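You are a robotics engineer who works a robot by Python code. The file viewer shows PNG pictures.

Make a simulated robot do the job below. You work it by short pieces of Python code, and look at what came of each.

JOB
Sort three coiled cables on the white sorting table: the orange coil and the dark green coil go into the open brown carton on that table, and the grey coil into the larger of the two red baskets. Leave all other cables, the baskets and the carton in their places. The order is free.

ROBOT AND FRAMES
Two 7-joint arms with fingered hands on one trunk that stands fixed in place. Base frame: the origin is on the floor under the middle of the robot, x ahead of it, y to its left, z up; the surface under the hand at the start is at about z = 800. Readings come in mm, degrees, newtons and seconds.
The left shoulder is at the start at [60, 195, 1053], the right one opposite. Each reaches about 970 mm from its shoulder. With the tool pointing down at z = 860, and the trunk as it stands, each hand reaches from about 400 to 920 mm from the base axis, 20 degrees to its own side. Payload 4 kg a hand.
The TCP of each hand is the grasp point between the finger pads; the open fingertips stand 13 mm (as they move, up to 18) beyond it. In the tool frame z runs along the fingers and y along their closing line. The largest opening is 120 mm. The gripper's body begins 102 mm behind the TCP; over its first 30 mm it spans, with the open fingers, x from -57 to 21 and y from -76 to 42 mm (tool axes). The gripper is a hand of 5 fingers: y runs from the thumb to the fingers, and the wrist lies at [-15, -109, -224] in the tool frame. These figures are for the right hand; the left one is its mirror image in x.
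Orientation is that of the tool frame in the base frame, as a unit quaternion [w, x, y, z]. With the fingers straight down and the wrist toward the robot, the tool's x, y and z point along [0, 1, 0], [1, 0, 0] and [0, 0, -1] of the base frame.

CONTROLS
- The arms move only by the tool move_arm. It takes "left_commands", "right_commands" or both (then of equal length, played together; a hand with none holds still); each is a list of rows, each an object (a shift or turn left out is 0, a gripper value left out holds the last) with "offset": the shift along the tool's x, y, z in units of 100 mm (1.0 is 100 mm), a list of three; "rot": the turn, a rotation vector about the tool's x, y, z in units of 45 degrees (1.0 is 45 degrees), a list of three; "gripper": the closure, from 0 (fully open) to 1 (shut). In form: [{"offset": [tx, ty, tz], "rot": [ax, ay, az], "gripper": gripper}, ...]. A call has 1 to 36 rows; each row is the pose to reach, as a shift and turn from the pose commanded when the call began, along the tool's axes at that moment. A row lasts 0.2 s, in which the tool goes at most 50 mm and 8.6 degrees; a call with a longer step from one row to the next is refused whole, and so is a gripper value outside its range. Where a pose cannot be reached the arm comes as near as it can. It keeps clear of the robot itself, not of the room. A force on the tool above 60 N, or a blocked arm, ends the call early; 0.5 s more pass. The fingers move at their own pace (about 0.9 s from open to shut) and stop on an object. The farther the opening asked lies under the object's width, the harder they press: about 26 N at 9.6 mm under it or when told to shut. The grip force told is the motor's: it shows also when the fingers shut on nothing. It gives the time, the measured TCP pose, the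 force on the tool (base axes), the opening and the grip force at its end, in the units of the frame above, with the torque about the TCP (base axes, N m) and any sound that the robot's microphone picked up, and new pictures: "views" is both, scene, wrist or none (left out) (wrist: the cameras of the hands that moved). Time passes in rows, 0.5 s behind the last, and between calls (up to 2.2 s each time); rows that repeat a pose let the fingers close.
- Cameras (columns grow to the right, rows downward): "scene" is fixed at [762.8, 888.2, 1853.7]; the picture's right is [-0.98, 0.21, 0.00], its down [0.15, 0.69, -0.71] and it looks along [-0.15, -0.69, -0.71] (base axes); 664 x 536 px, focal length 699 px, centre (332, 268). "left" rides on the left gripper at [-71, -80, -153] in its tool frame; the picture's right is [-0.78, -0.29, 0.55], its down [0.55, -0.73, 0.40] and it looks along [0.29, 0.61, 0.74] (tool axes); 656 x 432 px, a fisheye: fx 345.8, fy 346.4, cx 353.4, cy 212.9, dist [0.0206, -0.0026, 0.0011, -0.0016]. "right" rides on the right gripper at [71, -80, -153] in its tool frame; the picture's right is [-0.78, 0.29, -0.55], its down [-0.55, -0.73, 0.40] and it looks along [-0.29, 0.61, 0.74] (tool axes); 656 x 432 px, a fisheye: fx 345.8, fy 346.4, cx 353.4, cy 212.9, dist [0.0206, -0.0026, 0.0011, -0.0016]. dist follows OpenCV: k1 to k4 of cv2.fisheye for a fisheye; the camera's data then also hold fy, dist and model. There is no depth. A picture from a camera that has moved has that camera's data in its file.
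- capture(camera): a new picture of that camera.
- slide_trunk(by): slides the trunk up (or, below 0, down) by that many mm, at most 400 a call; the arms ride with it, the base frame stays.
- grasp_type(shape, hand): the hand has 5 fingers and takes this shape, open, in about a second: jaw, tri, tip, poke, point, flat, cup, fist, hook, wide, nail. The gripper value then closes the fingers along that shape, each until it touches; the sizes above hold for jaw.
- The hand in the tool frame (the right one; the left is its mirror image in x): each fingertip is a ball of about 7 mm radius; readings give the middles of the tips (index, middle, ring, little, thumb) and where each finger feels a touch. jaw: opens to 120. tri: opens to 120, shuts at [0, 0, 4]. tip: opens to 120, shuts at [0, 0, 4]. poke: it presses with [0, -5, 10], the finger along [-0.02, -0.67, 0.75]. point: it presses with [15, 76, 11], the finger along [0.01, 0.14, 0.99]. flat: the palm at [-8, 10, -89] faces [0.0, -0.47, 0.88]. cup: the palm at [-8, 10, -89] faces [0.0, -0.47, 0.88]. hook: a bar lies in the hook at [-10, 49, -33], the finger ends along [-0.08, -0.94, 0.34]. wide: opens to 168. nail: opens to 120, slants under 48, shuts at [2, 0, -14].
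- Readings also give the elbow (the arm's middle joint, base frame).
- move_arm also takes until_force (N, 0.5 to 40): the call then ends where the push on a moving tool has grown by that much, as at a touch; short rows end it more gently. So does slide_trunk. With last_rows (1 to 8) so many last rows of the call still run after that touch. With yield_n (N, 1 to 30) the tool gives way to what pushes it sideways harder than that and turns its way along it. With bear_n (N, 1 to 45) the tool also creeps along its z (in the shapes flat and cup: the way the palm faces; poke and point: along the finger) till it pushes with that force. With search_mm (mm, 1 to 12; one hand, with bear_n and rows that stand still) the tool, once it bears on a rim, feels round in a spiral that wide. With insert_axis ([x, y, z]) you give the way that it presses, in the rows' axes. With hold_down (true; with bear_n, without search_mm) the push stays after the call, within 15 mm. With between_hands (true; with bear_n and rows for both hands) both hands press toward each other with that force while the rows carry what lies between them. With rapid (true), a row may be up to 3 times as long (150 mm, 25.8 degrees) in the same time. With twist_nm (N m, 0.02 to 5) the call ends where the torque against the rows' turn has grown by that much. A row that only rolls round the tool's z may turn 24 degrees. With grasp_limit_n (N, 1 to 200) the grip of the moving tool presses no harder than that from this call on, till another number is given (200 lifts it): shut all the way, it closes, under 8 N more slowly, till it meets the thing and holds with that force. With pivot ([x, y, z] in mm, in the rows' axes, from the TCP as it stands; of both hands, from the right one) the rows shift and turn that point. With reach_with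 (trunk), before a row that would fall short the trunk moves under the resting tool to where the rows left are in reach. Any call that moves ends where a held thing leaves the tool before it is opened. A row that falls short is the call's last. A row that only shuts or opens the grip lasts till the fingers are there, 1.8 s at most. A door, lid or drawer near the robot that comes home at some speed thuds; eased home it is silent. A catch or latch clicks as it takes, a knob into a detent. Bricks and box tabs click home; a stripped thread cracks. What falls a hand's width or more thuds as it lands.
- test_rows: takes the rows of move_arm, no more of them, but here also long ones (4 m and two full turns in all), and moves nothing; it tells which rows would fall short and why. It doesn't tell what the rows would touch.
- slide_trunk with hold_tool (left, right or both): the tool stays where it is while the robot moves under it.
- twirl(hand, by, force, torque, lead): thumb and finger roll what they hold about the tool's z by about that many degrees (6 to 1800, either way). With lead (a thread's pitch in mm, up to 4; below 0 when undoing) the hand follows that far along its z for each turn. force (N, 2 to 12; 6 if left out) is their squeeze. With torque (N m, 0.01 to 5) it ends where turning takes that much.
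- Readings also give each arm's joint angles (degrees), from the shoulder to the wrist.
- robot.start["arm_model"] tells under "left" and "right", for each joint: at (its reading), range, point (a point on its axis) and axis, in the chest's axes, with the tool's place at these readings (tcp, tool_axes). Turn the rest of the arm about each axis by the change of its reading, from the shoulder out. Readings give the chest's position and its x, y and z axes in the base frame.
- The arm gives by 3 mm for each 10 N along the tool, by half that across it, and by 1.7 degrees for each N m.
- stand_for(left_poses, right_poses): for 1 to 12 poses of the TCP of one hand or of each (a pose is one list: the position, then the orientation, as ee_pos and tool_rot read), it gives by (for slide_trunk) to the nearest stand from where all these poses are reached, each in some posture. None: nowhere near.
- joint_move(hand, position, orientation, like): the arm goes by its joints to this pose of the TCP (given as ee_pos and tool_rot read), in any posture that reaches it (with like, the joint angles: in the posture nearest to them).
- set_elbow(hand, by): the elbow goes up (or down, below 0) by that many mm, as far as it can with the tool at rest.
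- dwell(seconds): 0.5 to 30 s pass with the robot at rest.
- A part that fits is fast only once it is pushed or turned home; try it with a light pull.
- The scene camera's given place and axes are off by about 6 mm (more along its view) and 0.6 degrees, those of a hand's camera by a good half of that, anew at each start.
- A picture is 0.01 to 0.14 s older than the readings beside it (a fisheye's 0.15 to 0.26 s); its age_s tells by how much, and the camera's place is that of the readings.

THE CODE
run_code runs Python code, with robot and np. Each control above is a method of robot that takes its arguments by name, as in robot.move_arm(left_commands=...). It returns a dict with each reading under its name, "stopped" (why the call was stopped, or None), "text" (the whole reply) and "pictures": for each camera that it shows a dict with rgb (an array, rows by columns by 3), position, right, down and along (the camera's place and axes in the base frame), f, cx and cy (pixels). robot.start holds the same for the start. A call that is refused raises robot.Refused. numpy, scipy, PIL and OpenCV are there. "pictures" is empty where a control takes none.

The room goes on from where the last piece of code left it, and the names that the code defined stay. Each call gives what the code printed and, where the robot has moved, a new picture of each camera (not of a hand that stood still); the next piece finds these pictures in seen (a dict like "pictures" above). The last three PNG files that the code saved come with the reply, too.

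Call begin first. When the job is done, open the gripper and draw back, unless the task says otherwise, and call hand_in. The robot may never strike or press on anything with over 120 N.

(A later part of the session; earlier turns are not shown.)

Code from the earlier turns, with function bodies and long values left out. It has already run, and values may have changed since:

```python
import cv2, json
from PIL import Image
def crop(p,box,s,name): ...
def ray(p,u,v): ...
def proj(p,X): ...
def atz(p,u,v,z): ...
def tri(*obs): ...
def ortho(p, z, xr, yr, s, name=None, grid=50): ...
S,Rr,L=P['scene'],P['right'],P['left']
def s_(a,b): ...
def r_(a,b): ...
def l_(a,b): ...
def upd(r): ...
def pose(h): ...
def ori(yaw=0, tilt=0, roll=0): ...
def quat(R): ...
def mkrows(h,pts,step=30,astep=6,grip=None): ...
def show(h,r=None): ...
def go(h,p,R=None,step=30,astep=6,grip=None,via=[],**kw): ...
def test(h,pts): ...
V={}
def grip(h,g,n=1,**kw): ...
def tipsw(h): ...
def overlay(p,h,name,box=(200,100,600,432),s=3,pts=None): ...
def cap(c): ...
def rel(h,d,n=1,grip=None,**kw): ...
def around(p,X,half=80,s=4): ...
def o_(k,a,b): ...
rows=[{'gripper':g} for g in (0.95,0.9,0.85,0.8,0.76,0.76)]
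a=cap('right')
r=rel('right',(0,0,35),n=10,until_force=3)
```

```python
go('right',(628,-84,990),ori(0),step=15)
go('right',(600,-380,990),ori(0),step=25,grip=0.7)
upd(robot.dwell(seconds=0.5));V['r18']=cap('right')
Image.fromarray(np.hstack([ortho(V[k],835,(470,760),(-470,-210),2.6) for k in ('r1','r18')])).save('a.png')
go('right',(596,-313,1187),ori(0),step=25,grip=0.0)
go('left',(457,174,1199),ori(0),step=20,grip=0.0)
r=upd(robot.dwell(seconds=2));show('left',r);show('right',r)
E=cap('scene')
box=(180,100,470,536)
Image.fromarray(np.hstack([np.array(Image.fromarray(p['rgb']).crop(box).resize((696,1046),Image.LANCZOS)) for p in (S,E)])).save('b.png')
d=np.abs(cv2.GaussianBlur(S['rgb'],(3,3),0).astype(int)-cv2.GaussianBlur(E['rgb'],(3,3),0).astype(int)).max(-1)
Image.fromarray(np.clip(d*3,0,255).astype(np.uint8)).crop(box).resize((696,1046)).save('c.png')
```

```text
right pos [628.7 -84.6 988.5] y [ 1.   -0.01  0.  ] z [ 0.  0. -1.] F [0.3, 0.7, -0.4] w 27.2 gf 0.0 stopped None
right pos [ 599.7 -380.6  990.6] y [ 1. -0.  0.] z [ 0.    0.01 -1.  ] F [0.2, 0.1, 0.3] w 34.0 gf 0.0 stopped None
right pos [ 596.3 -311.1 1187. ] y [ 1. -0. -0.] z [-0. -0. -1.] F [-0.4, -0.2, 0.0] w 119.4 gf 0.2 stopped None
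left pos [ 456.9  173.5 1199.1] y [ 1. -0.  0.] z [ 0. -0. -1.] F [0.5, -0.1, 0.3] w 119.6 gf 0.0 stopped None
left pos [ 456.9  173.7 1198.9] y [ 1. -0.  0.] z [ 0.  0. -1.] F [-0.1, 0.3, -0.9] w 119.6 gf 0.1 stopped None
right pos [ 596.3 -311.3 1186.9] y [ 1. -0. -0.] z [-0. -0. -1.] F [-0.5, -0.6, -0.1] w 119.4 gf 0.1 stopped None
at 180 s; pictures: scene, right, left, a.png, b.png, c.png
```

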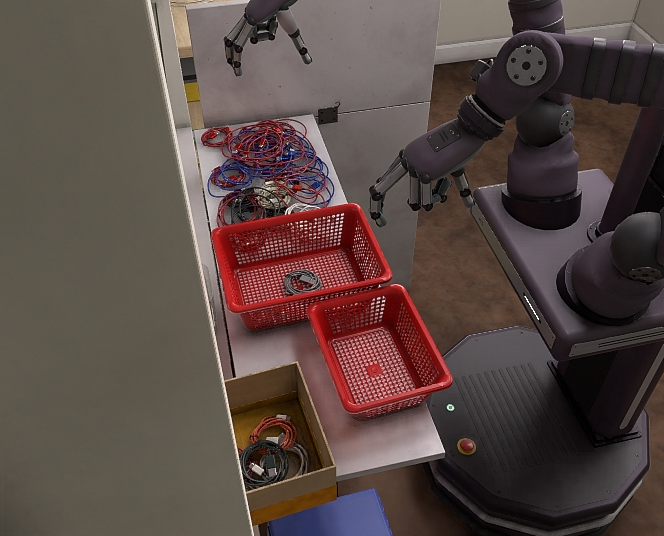

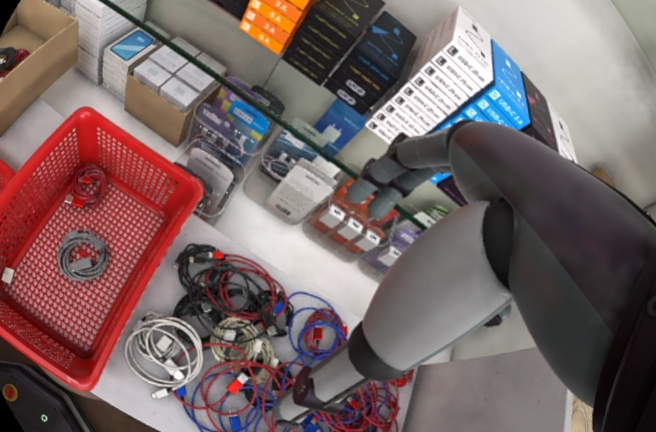

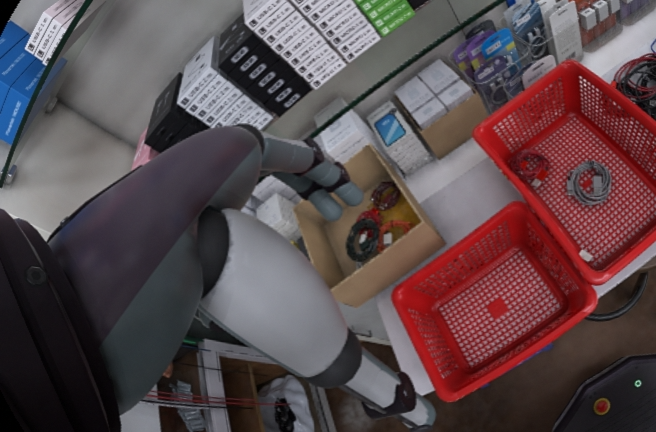

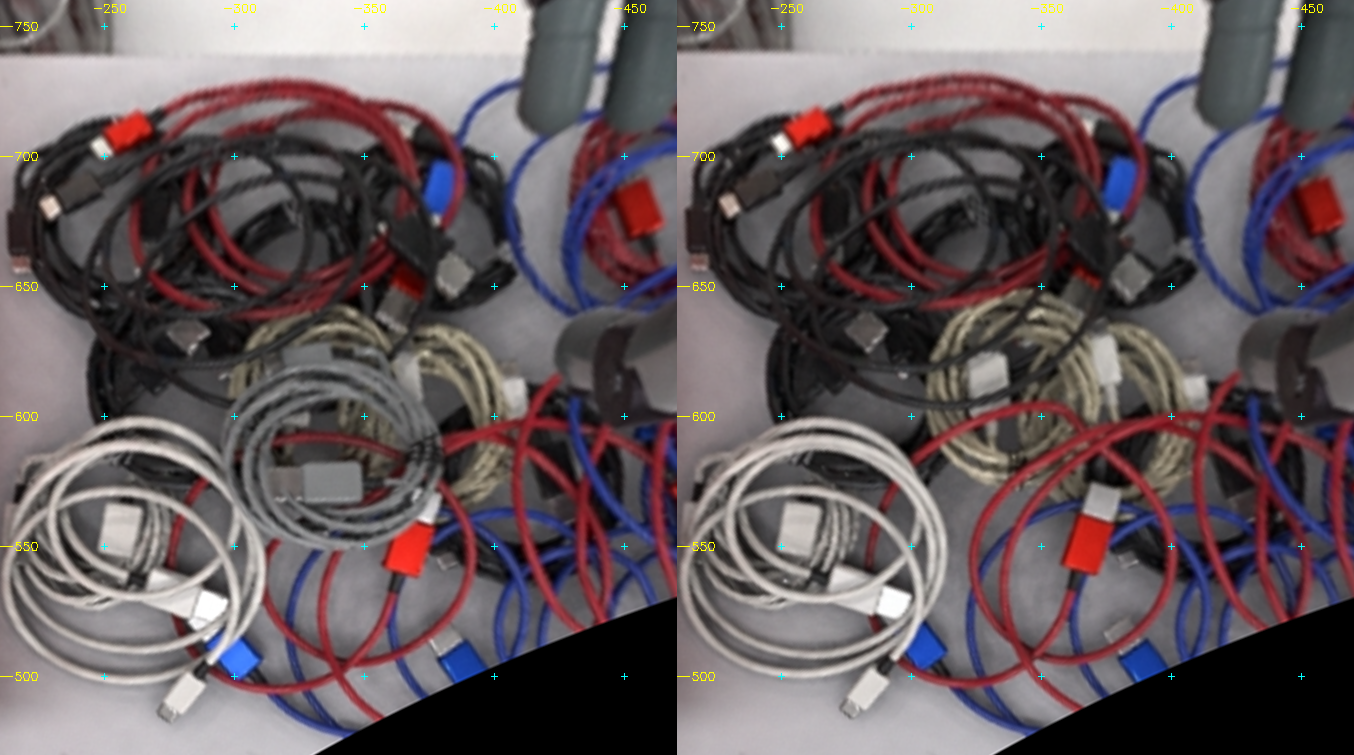

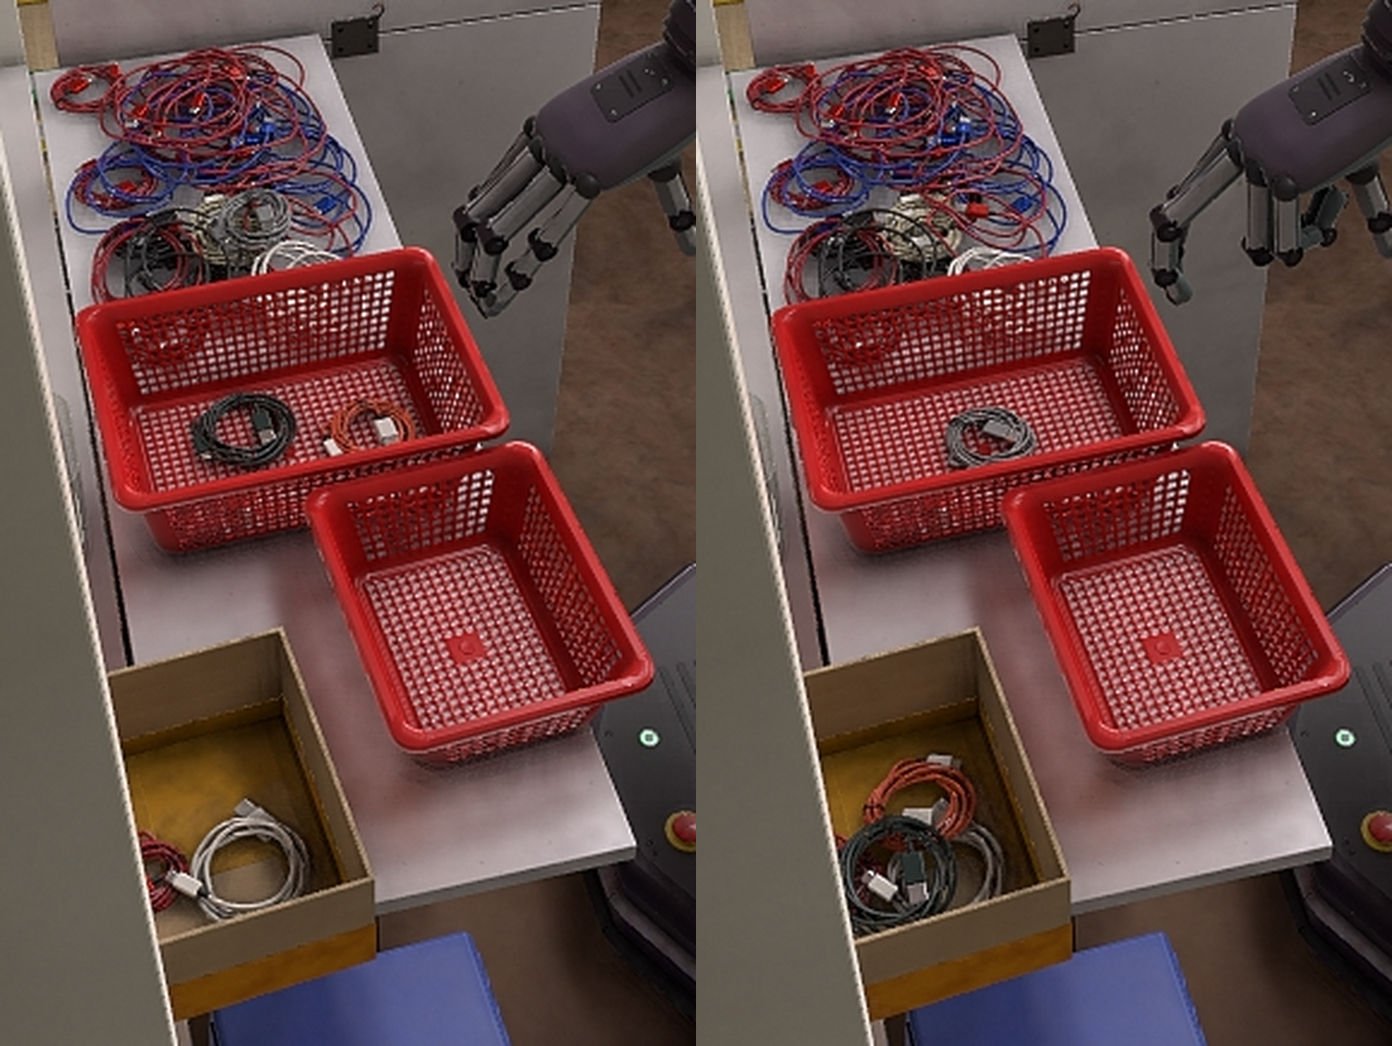

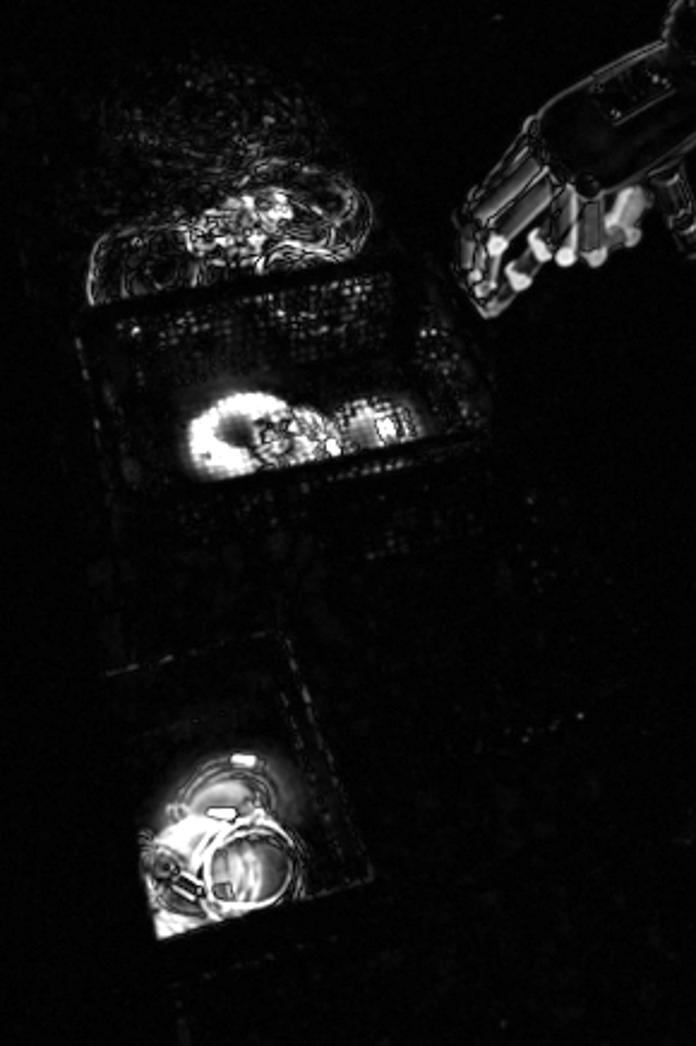

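Request:
hand_in()

```text
Handed in.
```

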